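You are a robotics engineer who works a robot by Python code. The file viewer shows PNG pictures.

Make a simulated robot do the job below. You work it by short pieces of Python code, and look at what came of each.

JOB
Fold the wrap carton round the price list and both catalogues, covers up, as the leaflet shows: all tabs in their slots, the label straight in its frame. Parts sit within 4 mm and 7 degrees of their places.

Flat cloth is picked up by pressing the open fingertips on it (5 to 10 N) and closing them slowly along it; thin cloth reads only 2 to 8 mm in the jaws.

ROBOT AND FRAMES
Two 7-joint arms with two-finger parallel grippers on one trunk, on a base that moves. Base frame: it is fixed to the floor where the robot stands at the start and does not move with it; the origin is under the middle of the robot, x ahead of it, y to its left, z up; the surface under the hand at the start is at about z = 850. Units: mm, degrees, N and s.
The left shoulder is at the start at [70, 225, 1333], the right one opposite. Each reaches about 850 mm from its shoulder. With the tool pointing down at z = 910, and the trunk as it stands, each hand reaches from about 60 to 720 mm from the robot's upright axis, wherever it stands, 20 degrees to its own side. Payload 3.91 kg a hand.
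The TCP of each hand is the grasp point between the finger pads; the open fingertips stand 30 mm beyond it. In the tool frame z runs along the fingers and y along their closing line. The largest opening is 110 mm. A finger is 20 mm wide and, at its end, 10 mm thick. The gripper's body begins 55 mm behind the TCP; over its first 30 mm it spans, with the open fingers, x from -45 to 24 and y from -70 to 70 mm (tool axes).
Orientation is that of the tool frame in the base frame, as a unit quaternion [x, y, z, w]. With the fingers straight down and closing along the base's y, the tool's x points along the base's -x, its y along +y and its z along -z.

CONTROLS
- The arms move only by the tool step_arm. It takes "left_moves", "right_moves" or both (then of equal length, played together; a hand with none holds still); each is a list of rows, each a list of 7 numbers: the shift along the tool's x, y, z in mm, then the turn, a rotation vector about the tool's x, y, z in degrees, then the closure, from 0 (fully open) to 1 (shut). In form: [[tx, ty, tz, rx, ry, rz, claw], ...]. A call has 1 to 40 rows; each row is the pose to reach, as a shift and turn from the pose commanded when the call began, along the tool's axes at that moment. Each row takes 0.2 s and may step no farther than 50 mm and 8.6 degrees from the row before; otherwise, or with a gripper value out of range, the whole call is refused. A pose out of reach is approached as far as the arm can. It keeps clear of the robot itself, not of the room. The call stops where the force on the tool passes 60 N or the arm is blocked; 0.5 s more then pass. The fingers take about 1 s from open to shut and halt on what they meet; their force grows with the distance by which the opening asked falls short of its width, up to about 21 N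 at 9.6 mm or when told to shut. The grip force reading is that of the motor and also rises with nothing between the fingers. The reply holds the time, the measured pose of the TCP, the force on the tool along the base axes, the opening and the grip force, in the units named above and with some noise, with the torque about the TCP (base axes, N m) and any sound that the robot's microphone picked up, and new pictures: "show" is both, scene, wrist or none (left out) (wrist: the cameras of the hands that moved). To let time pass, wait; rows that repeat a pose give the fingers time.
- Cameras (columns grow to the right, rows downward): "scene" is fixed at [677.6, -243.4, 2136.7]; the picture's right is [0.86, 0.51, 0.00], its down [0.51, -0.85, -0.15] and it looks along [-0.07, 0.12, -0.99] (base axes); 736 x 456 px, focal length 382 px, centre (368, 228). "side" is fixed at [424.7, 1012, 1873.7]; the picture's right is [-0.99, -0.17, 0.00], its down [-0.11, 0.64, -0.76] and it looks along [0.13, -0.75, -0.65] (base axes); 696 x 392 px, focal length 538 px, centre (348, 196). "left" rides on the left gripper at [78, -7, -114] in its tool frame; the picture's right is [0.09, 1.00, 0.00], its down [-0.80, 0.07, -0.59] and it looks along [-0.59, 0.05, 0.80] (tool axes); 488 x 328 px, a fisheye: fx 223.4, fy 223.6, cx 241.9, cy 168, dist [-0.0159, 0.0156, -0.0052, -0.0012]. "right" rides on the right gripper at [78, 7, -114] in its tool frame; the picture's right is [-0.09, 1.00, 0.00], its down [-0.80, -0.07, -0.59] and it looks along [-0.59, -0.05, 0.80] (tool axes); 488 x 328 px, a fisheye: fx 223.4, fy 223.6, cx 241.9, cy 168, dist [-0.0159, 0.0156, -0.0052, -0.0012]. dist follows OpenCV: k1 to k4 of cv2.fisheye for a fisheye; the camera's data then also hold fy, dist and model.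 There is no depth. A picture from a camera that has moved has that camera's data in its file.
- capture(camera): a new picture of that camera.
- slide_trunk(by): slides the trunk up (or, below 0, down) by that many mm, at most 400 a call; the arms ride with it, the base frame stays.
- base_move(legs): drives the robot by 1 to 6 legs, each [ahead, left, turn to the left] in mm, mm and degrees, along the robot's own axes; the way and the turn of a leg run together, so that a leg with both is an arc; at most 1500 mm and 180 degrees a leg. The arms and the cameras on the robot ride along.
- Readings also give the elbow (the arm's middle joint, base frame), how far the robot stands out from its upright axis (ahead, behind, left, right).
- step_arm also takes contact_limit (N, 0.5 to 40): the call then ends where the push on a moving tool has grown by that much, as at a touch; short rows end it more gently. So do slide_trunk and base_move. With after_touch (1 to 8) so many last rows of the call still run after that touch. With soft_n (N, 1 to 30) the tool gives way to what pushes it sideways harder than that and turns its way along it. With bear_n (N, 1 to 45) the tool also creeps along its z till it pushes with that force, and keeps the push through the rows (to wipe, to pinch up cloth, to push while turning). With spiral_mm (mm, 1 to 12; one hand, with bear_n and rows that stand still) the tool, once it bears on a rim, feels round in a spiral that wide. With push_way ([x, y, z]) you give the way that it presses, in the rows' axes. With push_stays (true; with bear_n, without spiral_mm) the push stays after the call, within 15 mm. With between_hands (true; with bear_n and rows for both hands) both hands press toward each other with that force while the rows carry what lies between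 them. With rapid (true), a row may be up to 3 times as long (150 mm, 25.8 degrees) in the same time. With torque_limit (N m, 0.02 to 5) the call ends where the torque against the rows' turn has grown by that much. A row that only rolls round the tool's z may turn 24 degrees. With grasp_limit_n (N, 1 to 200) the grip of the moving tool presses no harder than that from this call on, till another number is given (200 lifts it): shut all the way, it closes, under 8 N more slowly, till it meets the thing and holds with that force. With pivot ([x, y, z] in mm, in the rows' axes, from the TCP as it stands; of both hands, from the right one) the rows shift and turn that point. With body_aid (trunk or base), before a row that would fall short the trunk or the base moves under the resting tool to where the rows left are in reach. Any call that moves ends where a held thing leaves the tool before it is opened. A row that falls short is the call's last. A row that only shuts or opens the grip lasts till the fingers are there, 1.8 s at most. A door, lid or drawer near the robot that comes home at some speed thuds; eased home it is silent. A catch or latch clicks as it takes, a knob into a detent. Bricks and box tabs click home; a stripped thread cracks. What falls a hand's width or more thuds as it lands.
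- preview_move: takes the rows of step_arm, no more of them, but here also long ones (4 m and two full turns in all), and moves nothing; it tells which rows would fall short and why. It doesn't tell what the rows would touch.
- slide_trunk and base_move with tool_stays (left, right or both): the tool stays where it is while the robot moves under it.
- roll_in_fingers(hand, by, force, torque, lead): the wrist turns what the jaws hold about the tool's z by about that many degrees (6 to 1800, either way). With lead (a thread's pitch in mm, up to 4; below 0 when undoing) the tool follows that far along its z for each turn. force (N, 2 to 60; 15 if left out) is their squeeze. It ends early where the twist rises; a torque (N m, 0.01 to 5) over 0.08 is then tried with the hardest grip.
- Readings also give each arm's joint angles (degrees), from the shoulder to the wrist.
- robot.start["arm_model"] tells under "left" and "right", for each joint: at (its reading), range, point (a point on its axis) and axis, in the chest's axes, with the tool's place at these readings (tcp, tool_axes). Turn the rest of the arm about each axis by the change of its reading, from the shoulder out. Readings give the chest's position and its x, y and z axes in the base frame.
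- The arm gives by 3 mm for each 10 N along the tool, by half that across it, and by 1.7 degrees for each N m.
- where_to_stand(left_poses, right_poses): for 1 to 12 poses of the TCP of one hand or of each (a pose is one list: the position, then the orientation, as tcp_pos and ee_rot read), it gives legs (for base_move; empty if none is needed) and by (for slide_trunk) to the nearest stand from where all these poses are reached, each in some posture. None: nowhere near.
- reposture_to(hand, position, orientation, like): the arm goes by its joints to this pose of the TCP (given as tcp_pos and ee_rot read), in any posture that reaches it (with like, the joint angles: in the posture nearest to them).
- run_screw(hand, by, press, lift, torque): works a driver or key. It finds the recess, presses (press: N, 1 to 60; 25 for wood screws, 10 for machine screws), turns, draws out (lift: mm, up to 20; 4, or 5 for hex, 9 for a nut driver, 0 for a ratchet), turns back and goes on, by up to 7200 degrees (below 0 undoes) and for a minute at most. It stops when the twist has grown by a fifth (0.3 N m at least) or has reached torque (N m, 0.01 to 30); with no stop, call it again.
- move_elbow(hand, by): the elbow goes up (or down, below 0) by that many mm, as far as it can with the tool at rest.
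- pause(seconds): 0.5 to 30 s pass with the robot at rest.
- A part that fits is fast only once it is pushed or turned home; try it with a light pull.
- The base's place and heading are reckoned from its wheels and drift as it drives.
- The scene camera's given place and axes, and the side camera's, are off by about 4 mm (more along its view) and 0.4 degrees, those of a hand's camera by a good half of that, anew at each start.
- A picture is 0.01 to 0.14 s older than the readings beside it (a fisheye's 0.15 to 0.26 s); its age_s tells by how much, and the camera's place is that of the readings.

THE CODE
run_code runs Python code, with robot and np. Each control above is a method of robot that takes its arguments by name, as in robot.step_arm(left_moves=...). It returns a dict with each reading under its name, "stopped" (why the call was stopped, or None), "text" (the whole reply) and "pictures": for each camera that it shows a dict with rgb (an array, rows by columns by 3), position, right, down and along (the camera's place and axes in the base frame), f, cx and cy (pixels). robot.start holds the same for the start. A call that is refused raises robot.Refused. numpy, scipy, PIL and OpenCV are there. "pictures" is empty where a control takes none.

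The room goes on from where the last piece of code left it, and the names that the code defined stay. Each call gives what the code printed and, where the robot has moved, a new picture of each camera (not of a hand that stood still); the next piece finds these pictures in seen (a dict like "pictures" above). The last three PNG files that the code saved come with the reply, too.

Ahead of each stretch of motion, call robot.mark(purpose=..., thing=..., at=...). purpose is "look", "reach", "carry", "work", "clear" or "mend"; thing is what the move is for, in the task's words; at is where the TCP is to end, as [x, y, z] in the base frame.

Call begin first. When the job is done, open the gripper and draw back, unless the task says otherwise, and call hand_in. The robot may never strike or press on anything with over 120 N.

Request:
begin()

```text
The code runs in /workdir/runs/start0.
time_s: 0.0
left_tcp_pos: [481.2, 292.3, 1117.3]
left_ee_rot: [0.0, 1.0, 0.0, 0.0]
left_force: [-0.4, 0.5, 0.5]
left_wrist_torque: [0.01, 0.01, 0.02]
left_finger_gap: 110.2
left_grasp_force: 0.0
left_joint angles: [115.4, 54.6, -114.3, 101.5, -83.9, 13.3, 134.6]
left_elbow: [247.2, 458.8, 1408.5]
right_tcp_pos: [490.1, -148.1, 1108.2]
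right_ee_rot: [0.0, 1.0, 0.0, 0.0]
right_force: [0.0, -0.3, 0.0]
right_wrist_torque: [-0.02, -0.03, 0.04]
right_finger_gap: 110.0
right_grasp_force: 0.1
right_joint angles: [105.9, 35.1, -103.5, 98.8, -83.8, 12.0, 152.9]
right_elbow: [319.4, -380.9, 1398.3]
trunk travel left (down, up): [-828.0, 112.0]
robot x, y, heading: [3.6, 0.5, -0.2]
stands out: [540.0, 265.0, 536.0, 452.0]
chest position: [5.1, 1.0, 1332.7]
chest axes: [[1.0, 0.0, -0.0044], [0.0, 1.0, -0.0006], [0.0044, 0.0006, 1.0]]
at 0 s; pictures: scene, right, left, side
```

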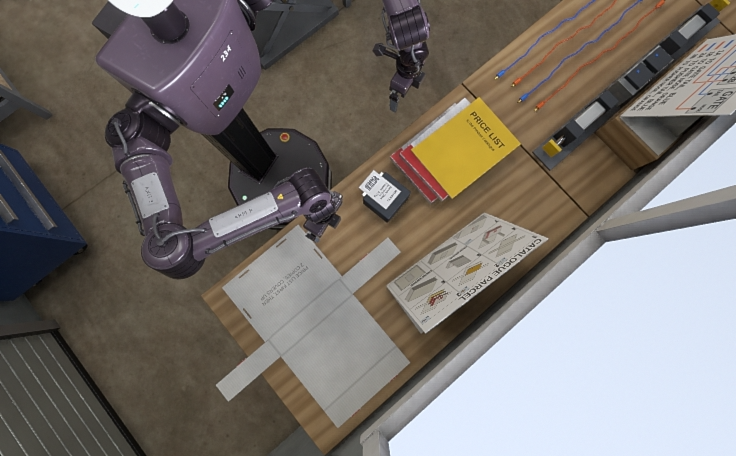

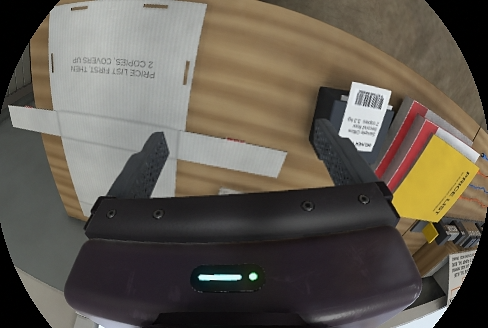

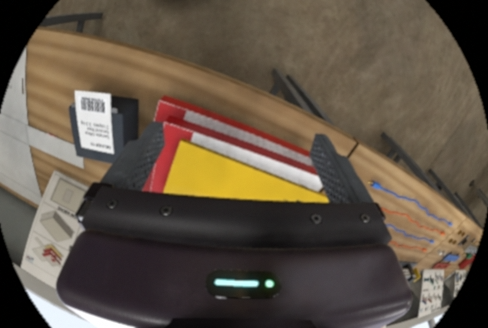

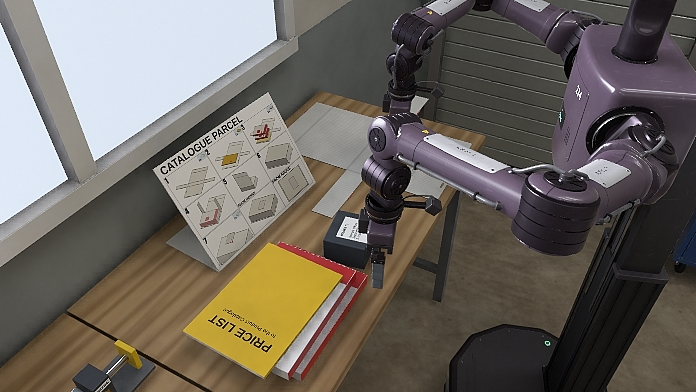

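```python
from PIL import Image
import cv2, json
print(robot.start.keys())
for k,v in robot.start['pictures'].items():
    print(k, {a:(b if a!='rgb' else b.shape) for a,b in v.items()})
print(robot.start['arm_model'])
P=robot.start['pictures']
def crop(img,box,s,name):
    im=Image.fromarray(img).crop(box); im=im.resize((im.width*s,im.height*s),Image.LANCZOS); im.save(name)
crop(P['side']['rgb'],(140,80,330,280),6,'a.png')
crop(P['scene']['rgb'],(375,200,560,345),6,'b.png')
crop(P['scene']['rgb'],(195,210,425,440),5,'c.png')
```

```text
dict_keys(['stopped', 'text', 'time_s', 'left_tcp_pos', 'left_ee_rot', 'left_force', 'left_wrist_torque', 'left_finger_gap', 'left_grasp_force', 'left_joint angles', 'left_elbow', 'right_tcp_pos', 'right_ee_rot', 'right_force', 'right_wrist_torque', 'right_finger_gap', 'right_grasp_force', 'right_joint angles', 'right_elbow', 'trunk travel left (down, up)', 'robot x, y, heading', 'stands out', 'chest position', 'chest axes', 'pictures', 'arm_model'])
scene {'position': array([ 677.6, -243.4, 2136.7]), 'right': array([0.8577, 0.5142, 0.    ]), 'down': array([ 0.5087, -0.8486, -0.1454]), 'along': array([-0.0748,  0.1247, -0.9894]), 'f': 382.1, 'cx': 368.0, 'cy': 228.0, 'age_s': 0.033, 'rgb': (456, 736, 3)}
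right {'position': array([ 412.7, -137.7, 1223.4]), 'right': array([ 0.0878,  0.9961, -0.001 ]), 'down': array([ 0.8018, -0.07  ,  0.5935]), 'along': array([ 0.5911, -0.0529, -0.8048]), 'f': 223.4, 'cx': 241.9, 'cy': 168.0, 'fy': 223.6, 'dist': array([-0.0159,  0.0156, -0.0052, -0.0012]), 'model': 'fisheye', 'age_s': 0.222, 'rgb': (328, 488, 3)}
left {'position': array([ 405.6,  285.9, 1230.7]), 'right': array([-8.840e-02,  9.961e-01, -3.000e-04]), 'down': array([0.8014, 0.0713, 0.5938]), 'along': array([ 0.5915,  0.0522, -0.8046]), 'f': 223.4, 'cx': 241.9, 'cy': 168.0, 'fy': 223.6, 'dist': array([-0.0159,  0.0156, -0.0052, -0.0012]), 'model': 'fisheye', 'age_s': 0.205, 'rgb': (328, 488, 3)}
side {'position': array([ 424.7, 1012. , 1873.7]), 'right': array([-0.9857, -0.1687,  0.    ]), 'down': array([-0.1094,  0.6391, -0.7613]), 'along': array([ 0.1284, -0.7504, -0.6484]), 'f': 538.5, 'cx': 348.0, 'cy': 196.0, 'age_s': 0.098, 'rgb': (392, 696, 3)}
{'left': {'at': [115.39, 54.56, -114.3, 101.48, -83.85, 13.34, 134.58], 'range': [[-66.0, 170.0], [-23.0, 147.0], [-147.0, 147.0], [2.0, 144.0], [-84.0, 84.0], [-115.0, 115.0], [-172.0, 172.0]], 'point': [[64.1, 154.2, 0.6], [64.1, 224.2, 0.6], [111.2, 297.5, 23.3], [237.9, 458.0, 75.0], [458.6, 278.0, 51.6], [471.3, 290.4, -21.3], [471.7, 290.5, -76.3]], 'axis': [[0.0, -1.0, -0.0006], [-0.4327, -0.0006, 0.9015], [-0.5227, -0.8146, -0.2514], [0.0921, 0.2392, -0.9666], [-0.6809, -0.6931, -0.2364], [-0.7125, 0.7017, -0.0051], [-0.0077, -0.0006, 1.0]], 'slides': [False, False, False, False, False, False, False], 'tcp': [472.8, 290.5, -211.3], 'tool_axes': [[-1.0, -0.0003, -0.0077], [-0.0003, 1.0, 0.0006], [0.0077, 0.0006, -1.0]]}, 'right': {'at': [105.93, 35.05, -103.48, 98.84, -83.77, 12.01, 152.92], 'range': [[-66.0, 170.0], [-23.0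, 147.0], [-147.0, 147.0], [2.0, 144.0], [-84.0, 84.0], [-115.0, 115.0], [-172.0, 172.0]], 'point': [[64.1, -155.8, 0.4], [64.1, -225.8, 0.3], [134.9, -277.5, 20.8], [312.0, -382.2, 67.3], [464.3, -141.8, 42.6], [478.8, -148.8, -30.6], [479.2, -148.8, -85.6]], 'axis': [[0.0, -1.0, -0.0006], [0.2788, 0.0006, -0.9604], [0.7862, -0.5745, 0.2278], [-0.1425, 0.1902, 0.9713], [0.8693, -0.4453, 0.2147], [0.4551, 0.8904, 0.0042], [0.008, 0.0006, -1.0]], 'slides': [False, False, False, False, False, False, False], 'tcp': [480.3, -148.7, -220.6], 'tool_axes': [[-1.0, -0.0001, -0.008], [-0.0001, 1.0, 0.0006], [0.008, 0.0006, -1.0]]}}
at 0 s; pictures: a.png, b.png, c.png
```

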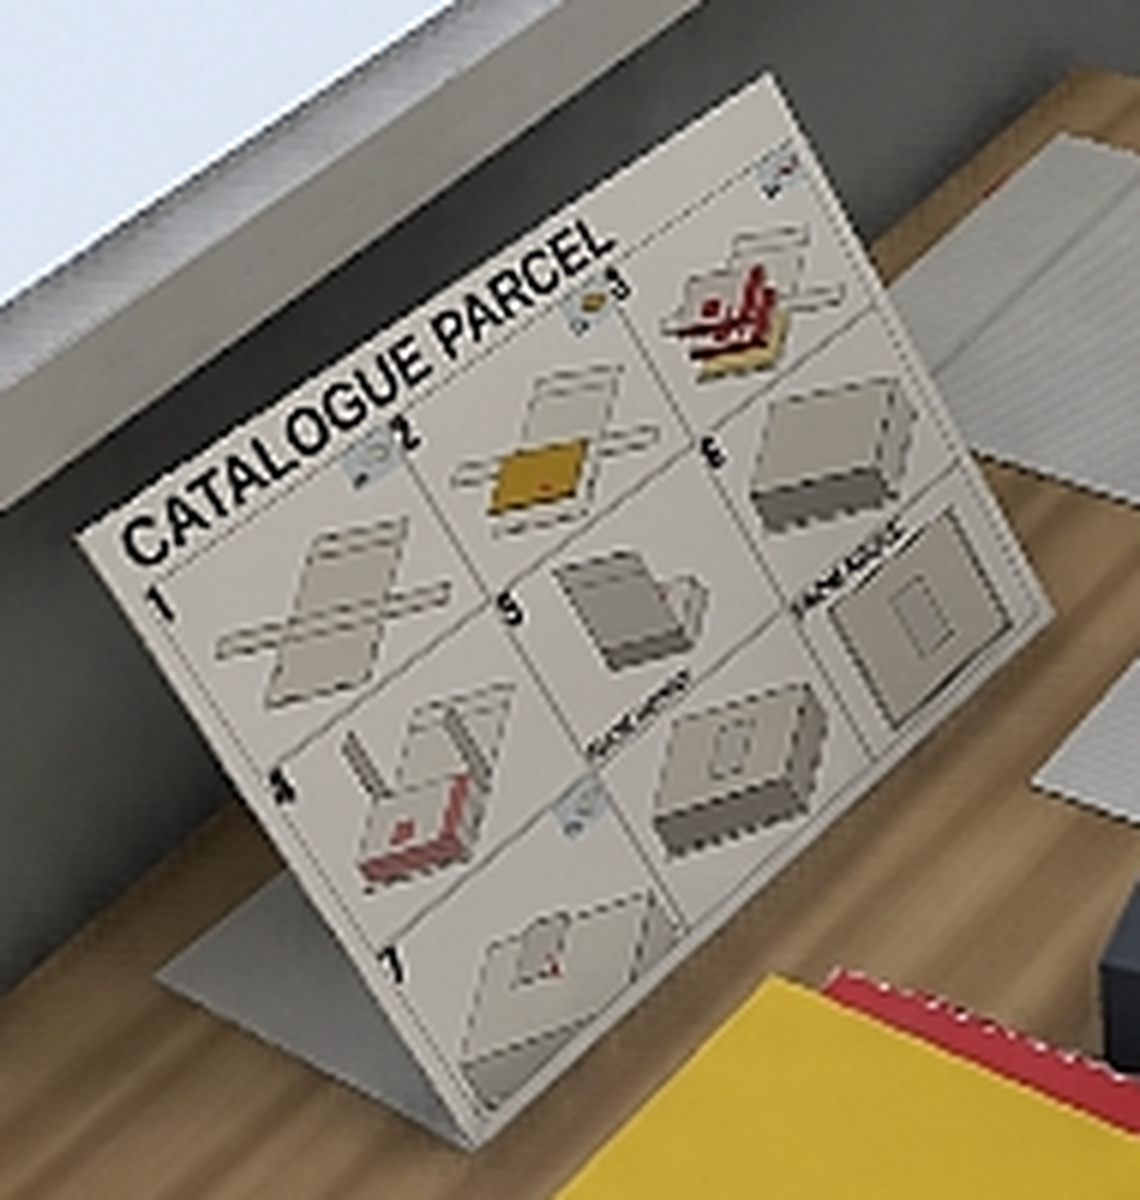

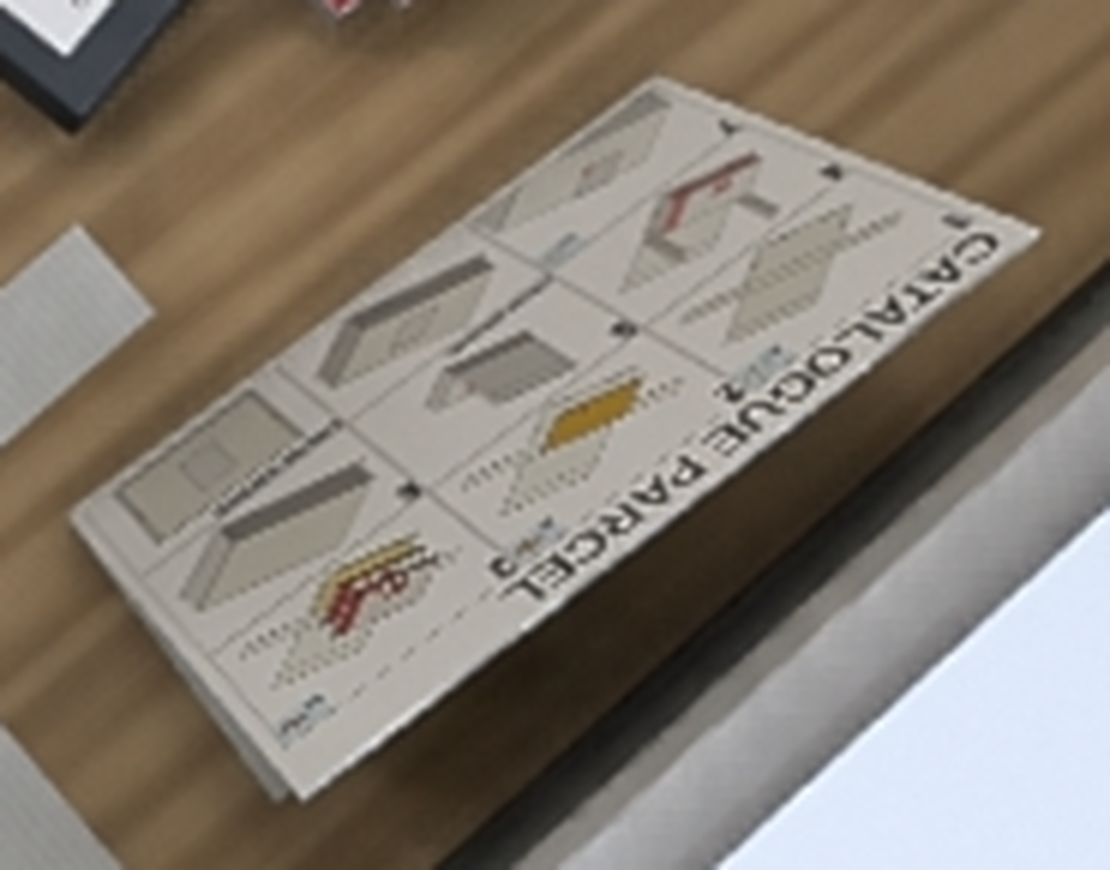

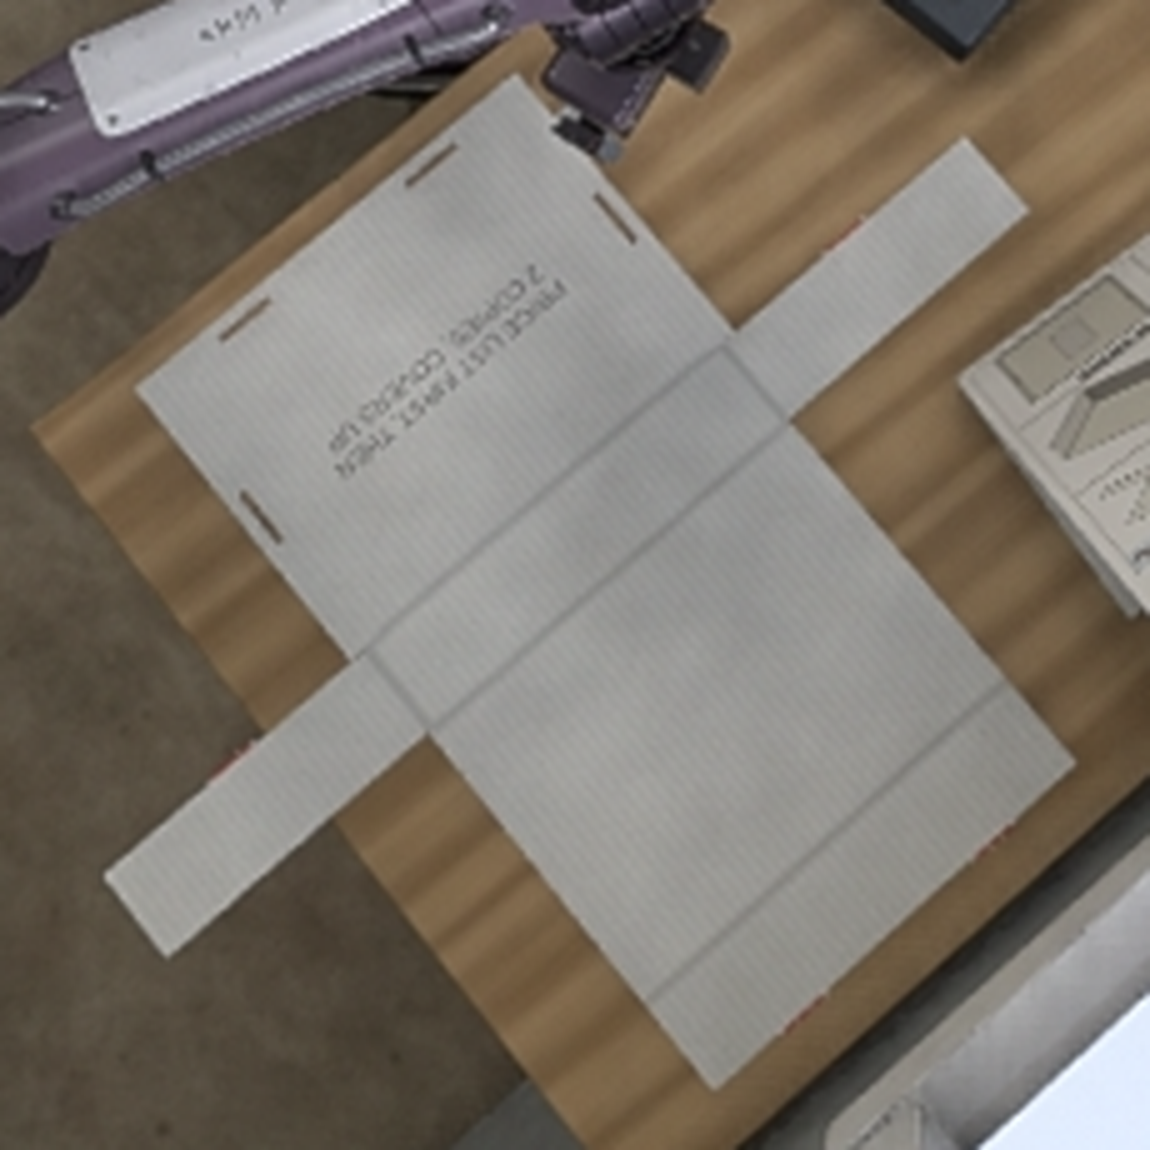

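```python
from scipy.spatial.transform import Rotation as Rot
def cap(cam,n=1):
    acc=None
    for i in range(n):
        r=robot.capture(camera=cam); p=r['pictures'][cam]
        acc=p['rgb'].astype(float) if acc is None else acc+p['rgb']
    p=dict(p); p['rgb']=np.clip(acc/n+0.5,0,255).astype(np.uint8); return p
def proj(p,X):
    X=np.asarray(X,float); d=X-p['position']
    x=d@p['right'];y=d@p['down'];z=d@p['along']
    if p.get('model')=='fisheye':
        r=np.hypot(x,y)+1e-9; th=np.arctan2(r,z); k=p['dist']
        td=th*(1+k[0]*th**2+k[1]*th**4+k[2]*th**6+k[3]*th**8)
        return np.stack([p['cx']+p['f']*td*x/r,p['cy']+p['fy']*td*y/r],-1)
    return np.stack([p['cx']+p['f']*x/z,p['cy']+p['f']*y/z],-1)
def ray(p,u,v):
    if p.get('model')=='fisheye':
        a=(u-p['cx'])/p['f'];b=(v-p['cy'])/p['fy'];td=np.hypot(a,b)+1e-12;th=td;k=p['dist']
        for _ in range(20): th=td/(1+k[0]*th**2+k[1]*th**4+k[2]*th**6+k[3]*th**8)
        d=np.sin(th)*(a/td*p['right']+b/td*p['down'])+np.cos(th)*p['along']
    else:
        d=(u-p['cx'])/p['f']*p['right']+(v-p['cy'])/p['f']*p['down']+p['along']
    return d/np.linalg.norm(d)
def onz(p,u,v,z):
    d=ray(p,u,v); return p['position']+d*(z-p['position'][2])/d[2]
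def tri(obs):
    A=np.zeros((3,3));b=np.zeros(3)
    for p,u,v in obs:
        d=ray(p,u,v);M=np.eye(3)-np.outer(d,d);A+=M;b+=M@p['position']
    X=np.linalg.solve(A,b)
    return X,[np.round(proj(p,X)-[u,v],1) for p,u,v in obs]
def warp(p,O,U,V,w,h,s):
    a,b=np.meshgrid(np.arange(int(w*s))/s,np.arange(int(h*s))/s)
    X=np.asarray(O,float)+a[...,None]*np.asarray(U,float)+b[...,None]*np.asarray(V,float)
    uv=proj(p,X).astype(np.float32)-0.5
    return cv2.remap(p['rgb'],uv[...,0],uv[...,1],cv2.INTER_CUBIC)
def ortho(p,x0,x1,y0,y1,z,s,name,grid=50):
    # up = +x, right = -y
    im=warp(p,[x1,y1,z],[0,-1,0],[-1,0,0],y1-y0,x1-x0,s).copy()
    if grid:
        ov=im.copy()
        for x in range(int(np.ceil(x0/grid))*grid,int(x1),grid):
            r=int((x1-x)*s);cv2.line(ov,(0,r),(im.shape[1],r),(0,255,255),1);cv2.putText(im,str(x),(2,r-2),0,0.4,(0,0,255),1)
        for y in range(int(np.ceil(y0/grid))*grid,int(y1),grid):
            c=int((y1-y)*s);cv2.line(ov,(c,0),(c,im.shape[0]),(0,255,255),1);cv2.putText(im,str(y),(c+2,12),0,0.4,(0,0,255),1)
        im=cv2.addWeighted(im,0.8,ov,0.2,0)
    Image.fromarray(im).save(name)
S0=cap('scene',12);D0=cap('side',12);R0=cap('right',8);L0=cap('left',8)
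ortho(S0,100,1050,-850,600,850,1.0,'a.png')
crop(R0['rgb'],(0,0,488,260),3,'b.png')
crop(D0['rgb'],(170,190,400,392),6,'c.png')
```

```text
at 0 s; pictures: a.png, b.png, c.png
```

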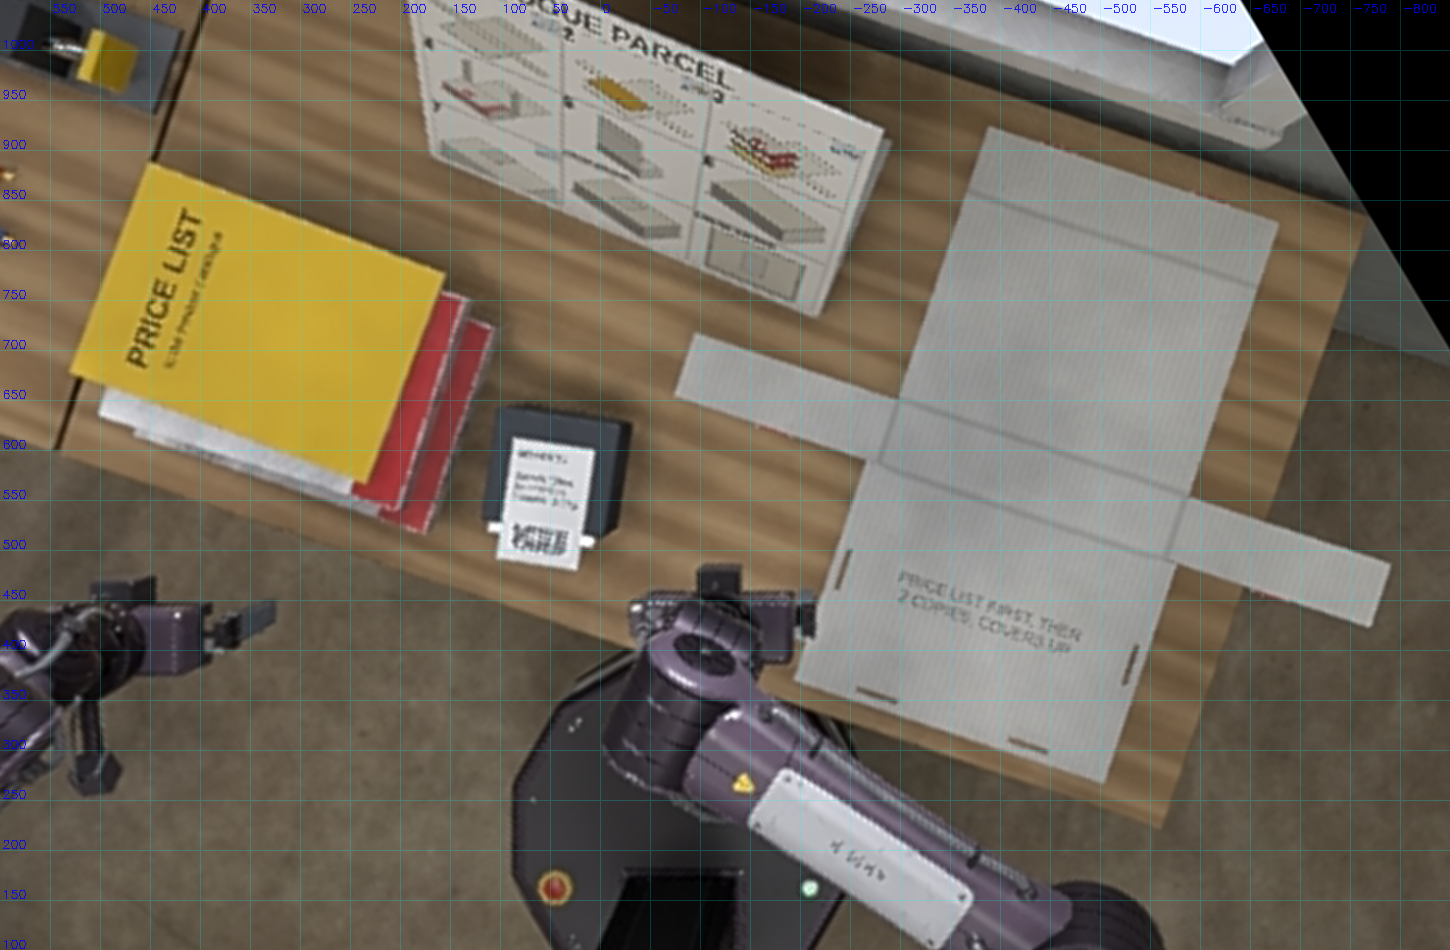

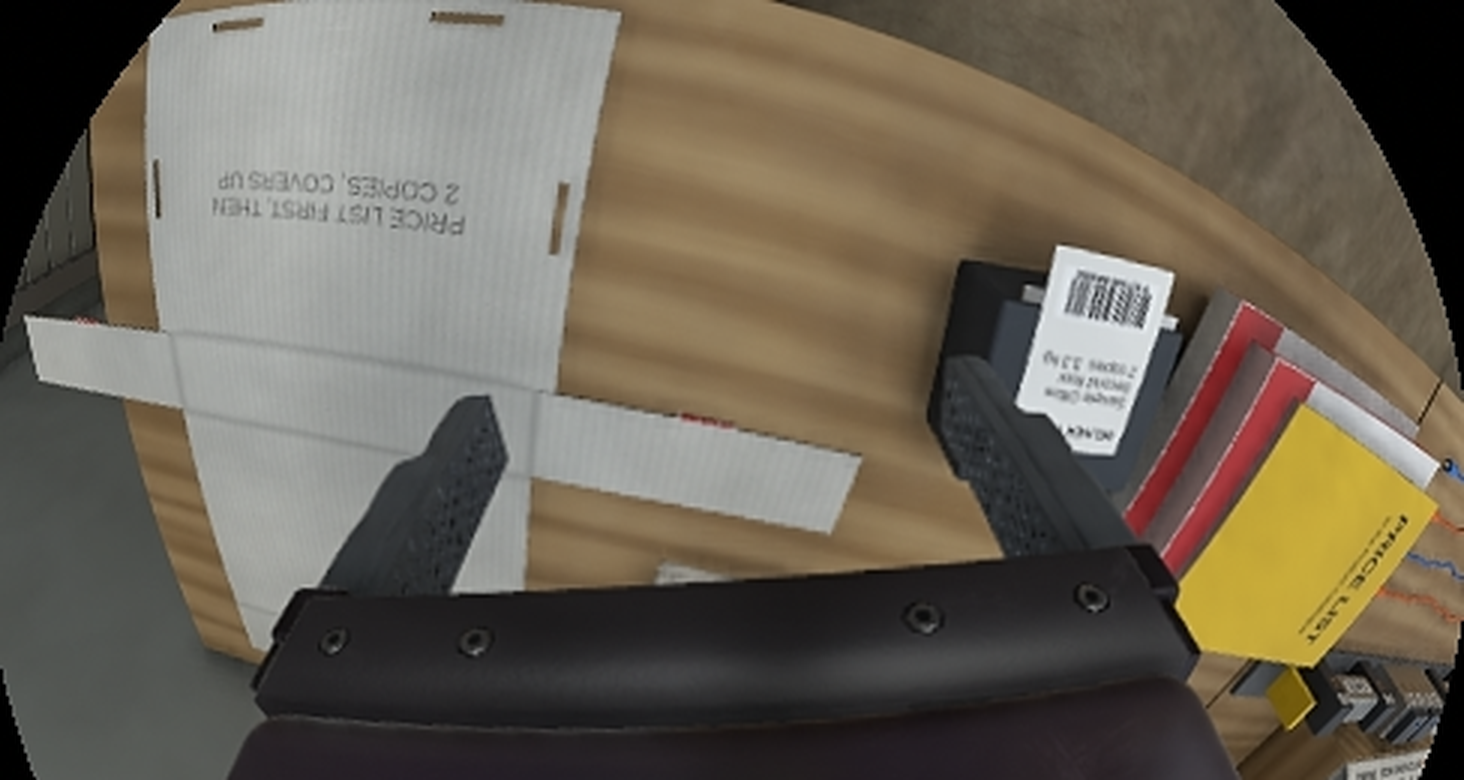

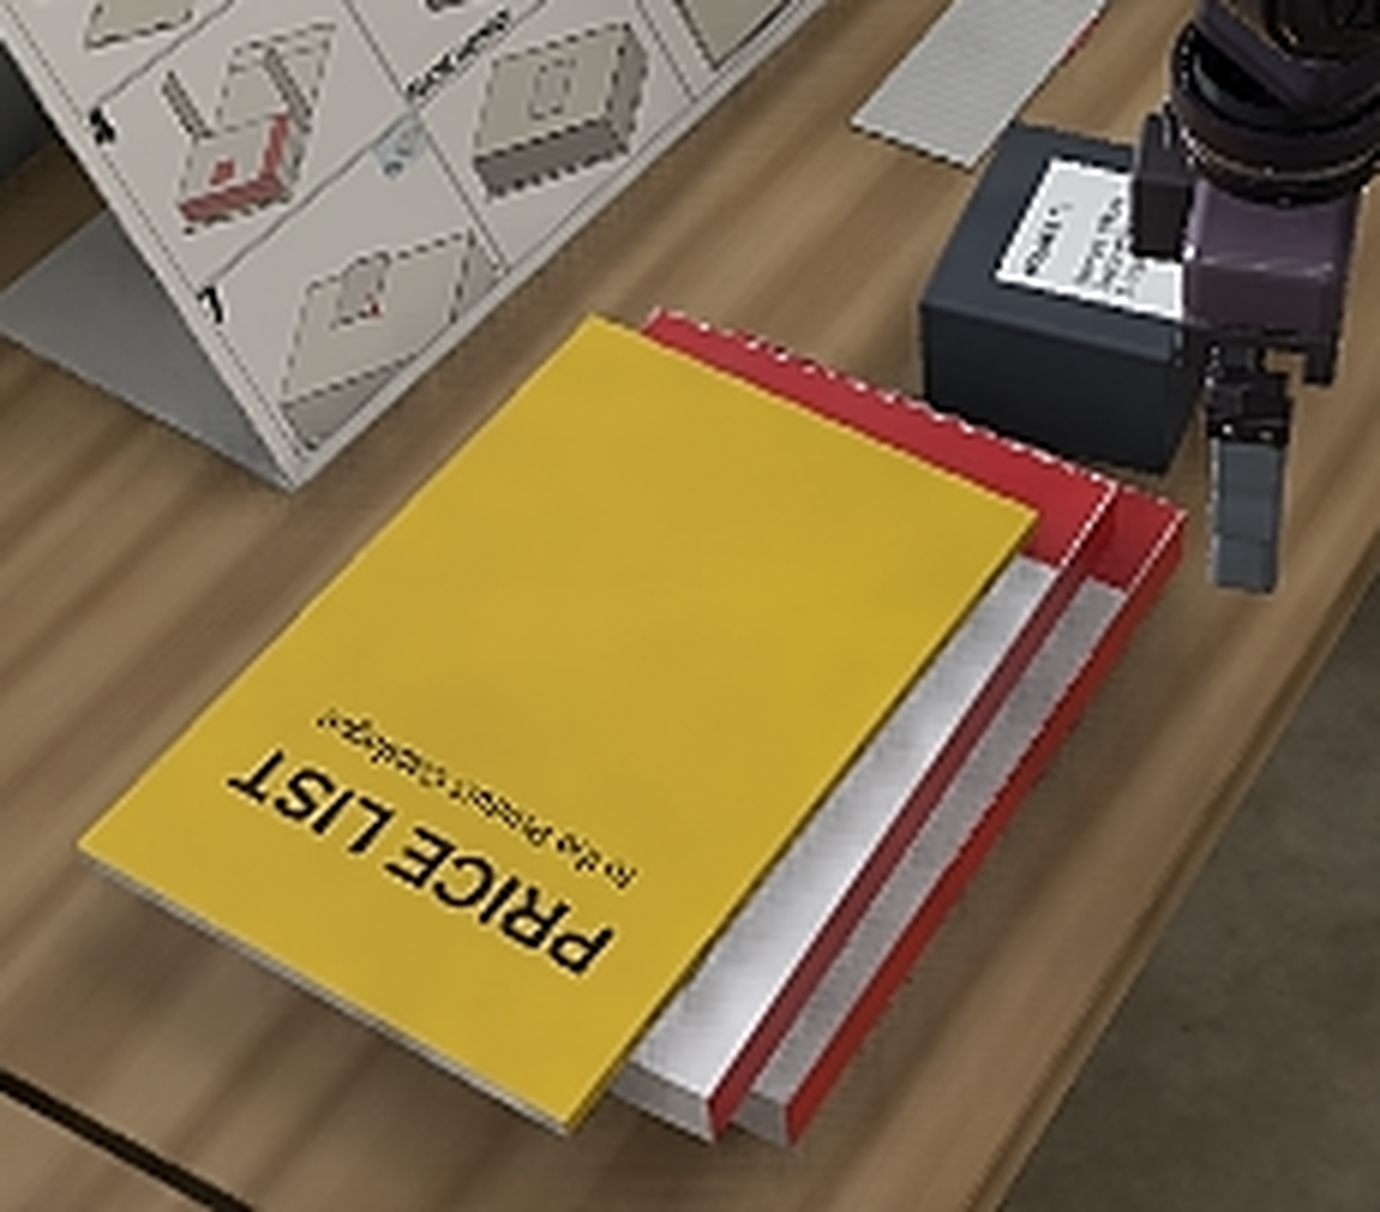

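```python
def cropg(p,box,s,name,g=10):
    im=Image.fromarray(p['rgb']).crop(box); im=np.array(im.resize((im.width*s,im.height*s),Image.BICUBIC))
    ov=im.copy()
    for x in range((box[0]//g+1)*g,box[2],g):
        c=(x-box[0])*s;cv2.line(ov,(c,0),(c,im.shape[0]),(0,255,255),1)
    for y in range((box[1]//g+1)*g,box[3],g):
        r=(y-box[1])*s;cv2.line(ov,(0,r),(im.shape[1],r),(0,255,255),1)
    im=cv2.addWeighted(im,0.88,ov,0.12,0)
    for x in range((box[0]//g+1)*g,box[2],g): cv2.putText(im,str(x),((x-box[0])*s-12,12),0,0.4,(0,255,255),1)
    for y in range((box[1]//g+1)*g,box[3],g): cv2.putText(im,str(y),(2,(y-box[1])*s+4),0,0.4,(0,255,255),1)
    Image.fromarray(im).save(name)
cropg(S0,(350,85,530,230),8,'a.png')
cropg(L0,(50,70,350,220),5,'b.png')
cropg(R0,(300,70,488,230),7,'c.png')
```

```text
at 0 s; pictures: a.png, b.png, c.png
```

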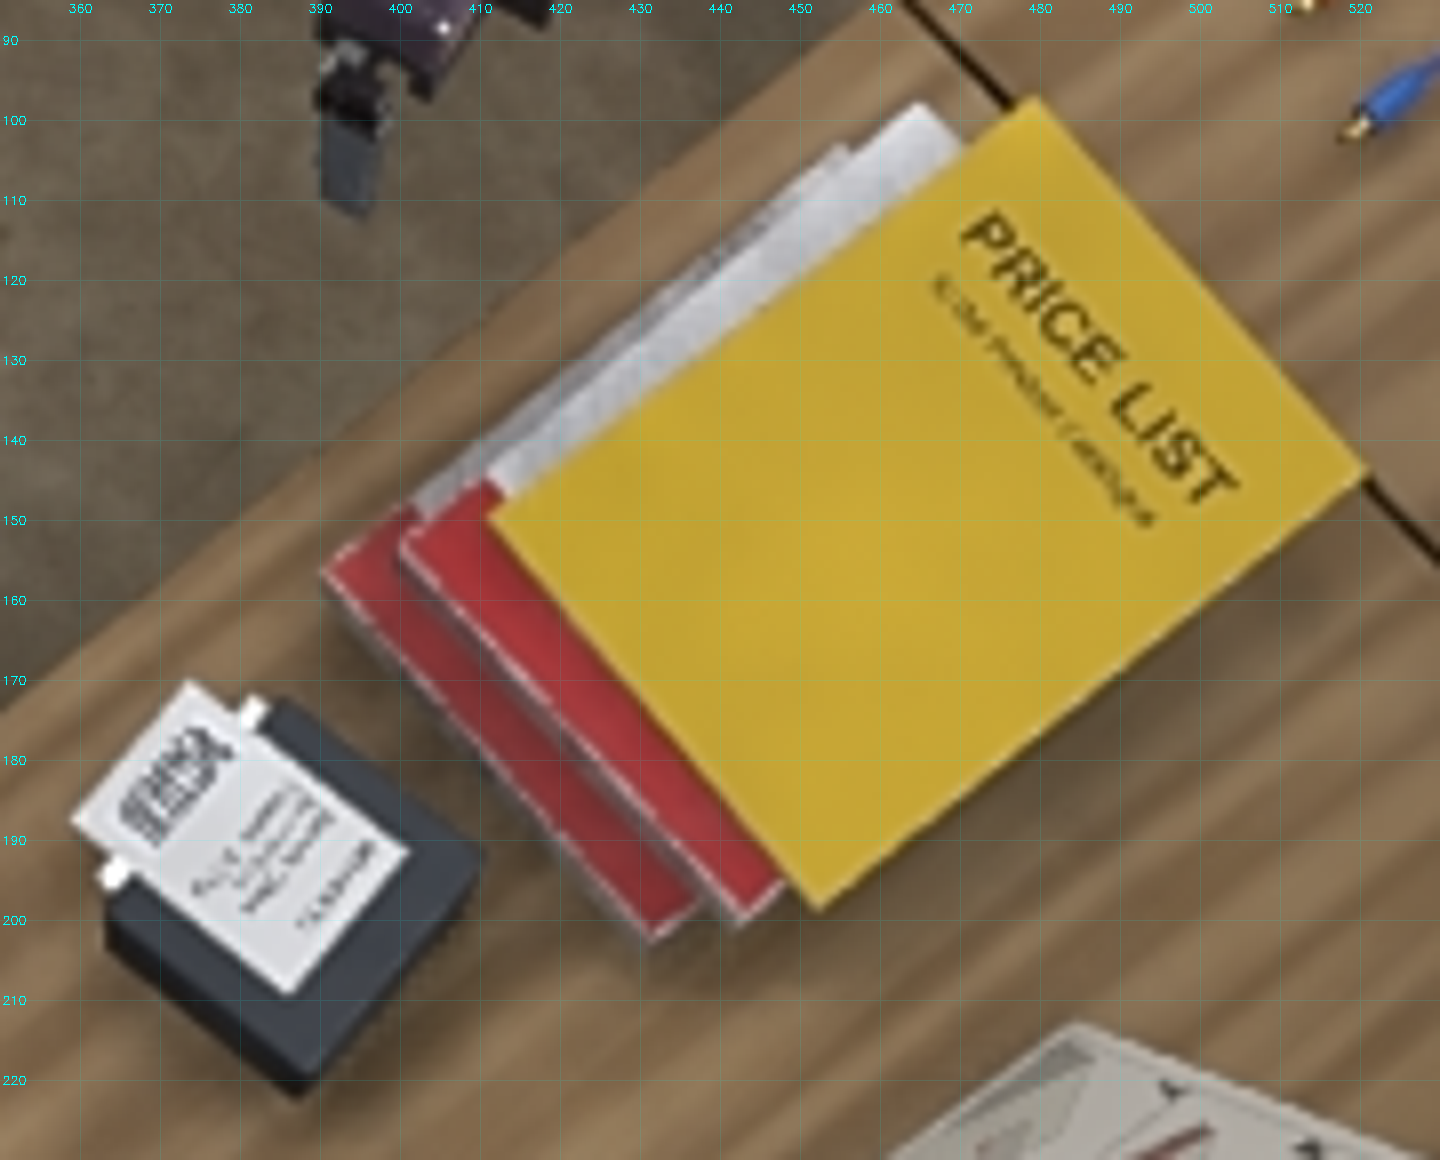

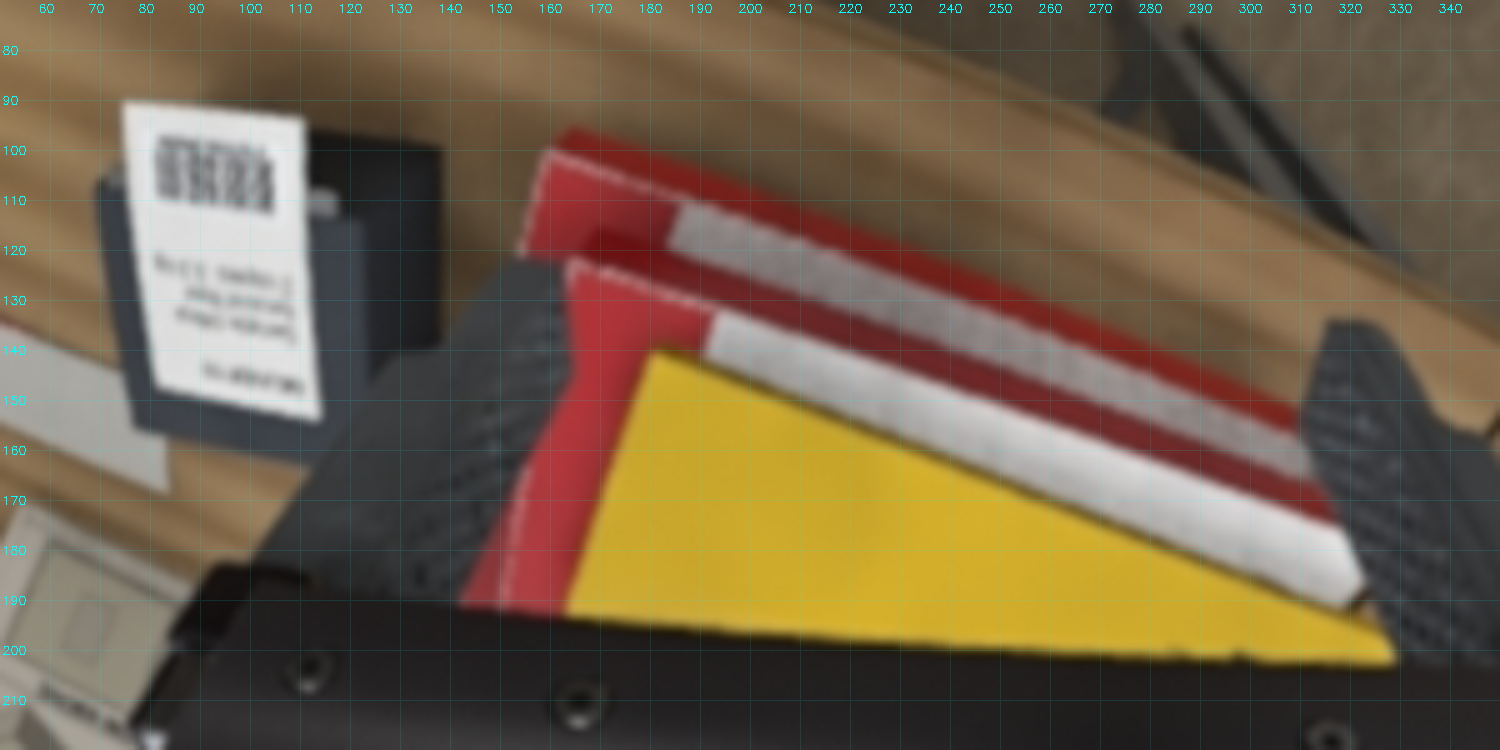

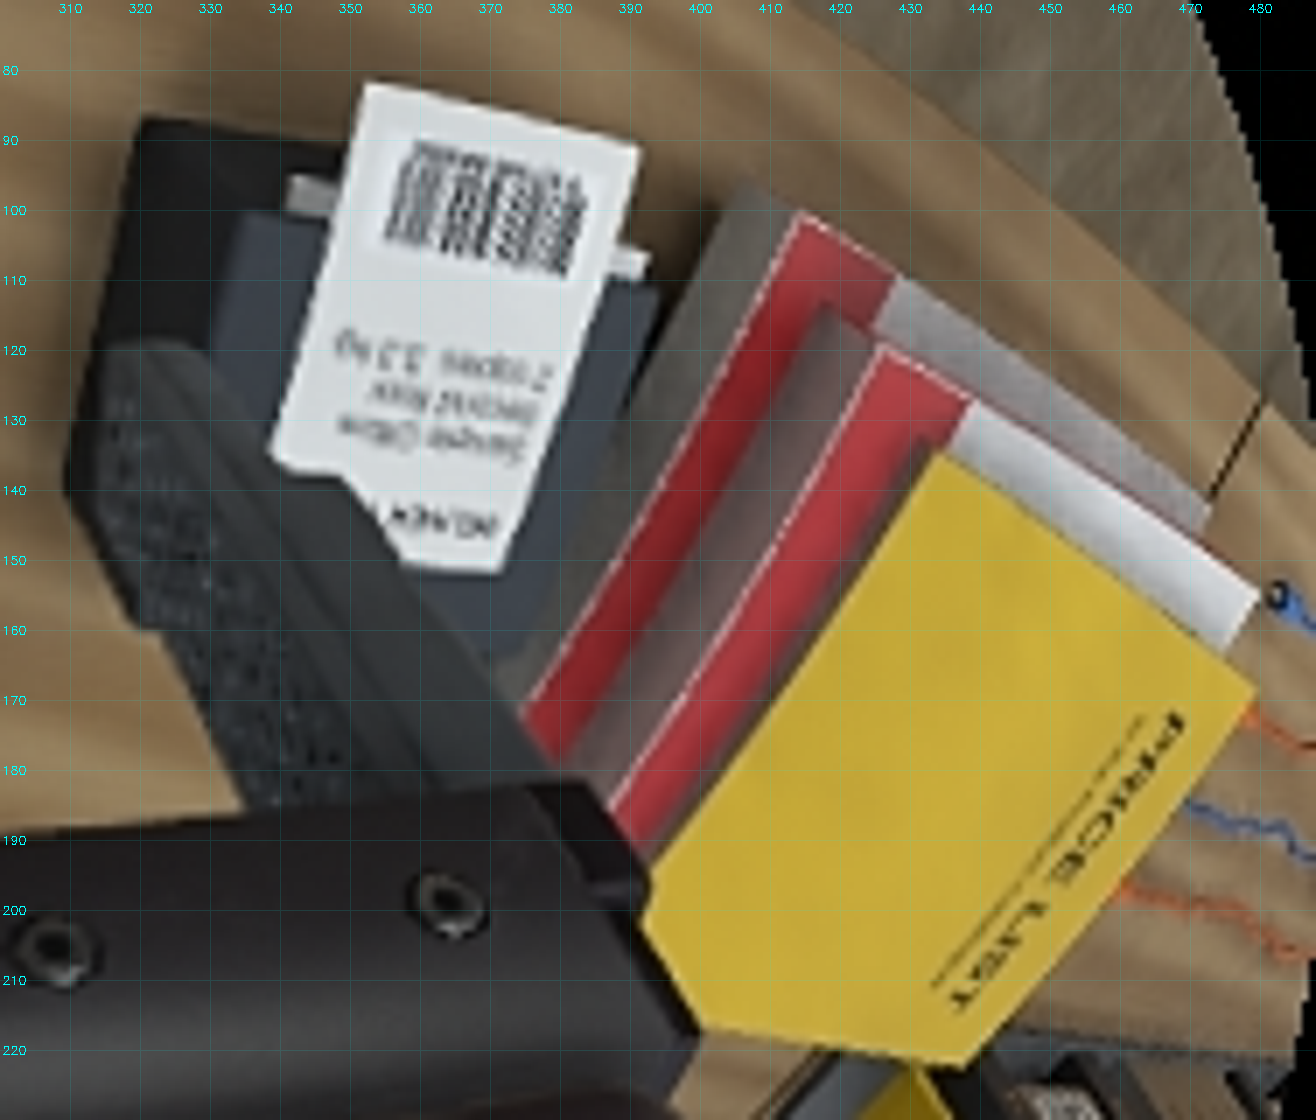

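```python
np.set_printoptions(precision=1,suppress=True,linewidth=160)
sS=lambda x,y:(S0,350+x/8,85+y/8); sD=lambda x,y:(D0,170+x/6,190+y/6); sL=lambda x,y:(L0,50+x/5,70+y/5); sR=lambda x,y:(R0,300+x/7,70+y/7)
cS=lambda x,y:(S0,195+x/5,210+y/5); cR=lambda x,y:(R0,x/3,y/3)
pts={
'P_nr':[sS(486,515),sD(1038,512),sL(652,349),sR(936,452)],
'P_nl':[sS(1031,93),sD(570,1124),sR(1258,690)],
'P_fl':[sS(1368,470),sD(76,845)],
'P_fr':[sS(818,912),sD(592,314)],
'C2_nr':[sS(398,541),sD(1116,484),sL(570,260),sR(880,343)],
'C2_nl':[sS(918,99),sD(708,1101),sR(1262,597)],
'C2_fr':[sS(741,922),sD(658,311)],
'C1_nr':[sS(319,571),sD(1186,514),sL(548,151),sR(802,212)],
'C1_nl':[sS(842,141),sD(787,1105)],
'C1_fr':[sS(651,942)],
'C1b_nr':[sL(568,126),sR(745,176)],
'L_nr':[sS(68,819),sL(122,100),sR(365,81)],
'L_nl':[sS(189,678),sL(305,118),sR(641,148)],
'L_fl':[sS(411,851),sL(323,421),sR(501,574),sD(995,279)],
'L_fr':[sS(288,996),sL(155,387),sD(1053,159)],
'W_n':[cS(967,137),cR(862,457),sD(970,167)],
'W_f':[cS(1030,210),cR(831,533),sD(849,125),sL(170,494)],
'B_nl':[cS(516,73),cR(621,12)],
'B_fl':[cS(738,331),cR(556,392)],
'WR_n':[cS(104,876),cR(25,316)],
'WR_f':[cS(168,958),cR(39,380)],
'B_fr':[cS(352,660),cR(160,331)],
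}
X={}
for k,o in pts.items():
    if len(o)>1:
        X[k],e=tri(o);print(k,X[k],e)
cropg(D0,(270,80,500,280),6,'a.png')
cropg(R0,(0,0,300,200),5,'b.png')
```

```text
P_nr [573.7 206.  939.8] [array([ 0.7, -1. ]), array([ 0.2, -0.7]), array([-0.4, -0.5]), array([-1.4, -0.4])]
P_nl [676.8 482.9 938.8] [array([ 0.8, -1.2]), array([ 0.2, -1.4]), array([-0.9, -0.8])]
P_fl [875.7 408.1 933. ] [array([0.4, 0.1]), array([0.7, 0.1])]
P_fr [771.6 128.8 933.5] [array([0.3, 0.1]), array([0.4, 0. ])]
C2_nr [547.7 179.8 931.4] [array([ 0.6, -0.7]), array([ 0.3, -0.6]), array([ 0. , -1.1]), array([-1.1,  0.4])]
C2_nl [637.4 462.1 930.4] [array([ 0.9, -1.4]), array([ 0.2, -1.7]), array([-1.1, -1. ])]
C2_fr [748.4 112.6 923. ] [array([0.5, 0.1]), array([0.7, 0. ])]
C1_nr [522.7 164.  902.3] [array([ 0.9, -1.3]), array([-0.1, -1. ]), array([-0.3, -1.2]), array([-2. , -0.3])]
C1_nl [617.6 442.6 896. ] [array([0.1, 0. ]), array([ 0.2, -0. ])]
C1b_nr [522.1 164.5 881.2] [array([ 0. , -0.6]), array([0. , 0.5])]
L_nr [491.2  11.2 926.9] [array([ 0.6, -0.9]), array([-0.6, -0.6]), array([-1.9,  0.4])]
L_nl [502.8  87.5 926. ] [array([ 0.5, -0.9]), array([-0.8, -0.6]), array([-1.5,  0.3])]
L_fl [616.9  71.9 925.8] [array([ 0.5, -1. ]), array([-0.1, -1. ]), array([-1.5,  0.4]), array([-0.2, -0.5])]
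L_fr [606.2  -7.8 924. ] [array([ 0.5, -0.1]), array([ 0.2, -1.3]), array([-0.1, -0.8])]
W_n [656.  -70.9 850.8] [array([ 0.3, -0.7]), array([-1.3,  0.3]), array([0.1, 0.1])]
W_f [718.7 -91.3 852.2] [array([ 0.7, -0.7]), array([-1. ,  0.5]), array([-0. , -0.6]), array([ 0.2, -1.1])]
B_nl [ 364.3 -192.3  823.7] [array([ 0.1, -0. ]), array([-0.2, -0.2])]
B_fl [ 591.3 -263.9  845.7] [array([ 0.2, -0.1]), array([-0.4, -0.1])]
WR_n [ 423.2 -769.3  851.7] [array([-0.2, -0.1]), array([0.1, 0.2])]
WR_f [ 486.2 -789.2  852.8] [array([-0.3, -0.1]), array([0.2, 0.2])]
B_fr [ 486.3 -575.2  851.9] [array([-0.2, -0. ]), array([0.2, 0.1])]
at 0 s; pictures: a.png, b.png
```

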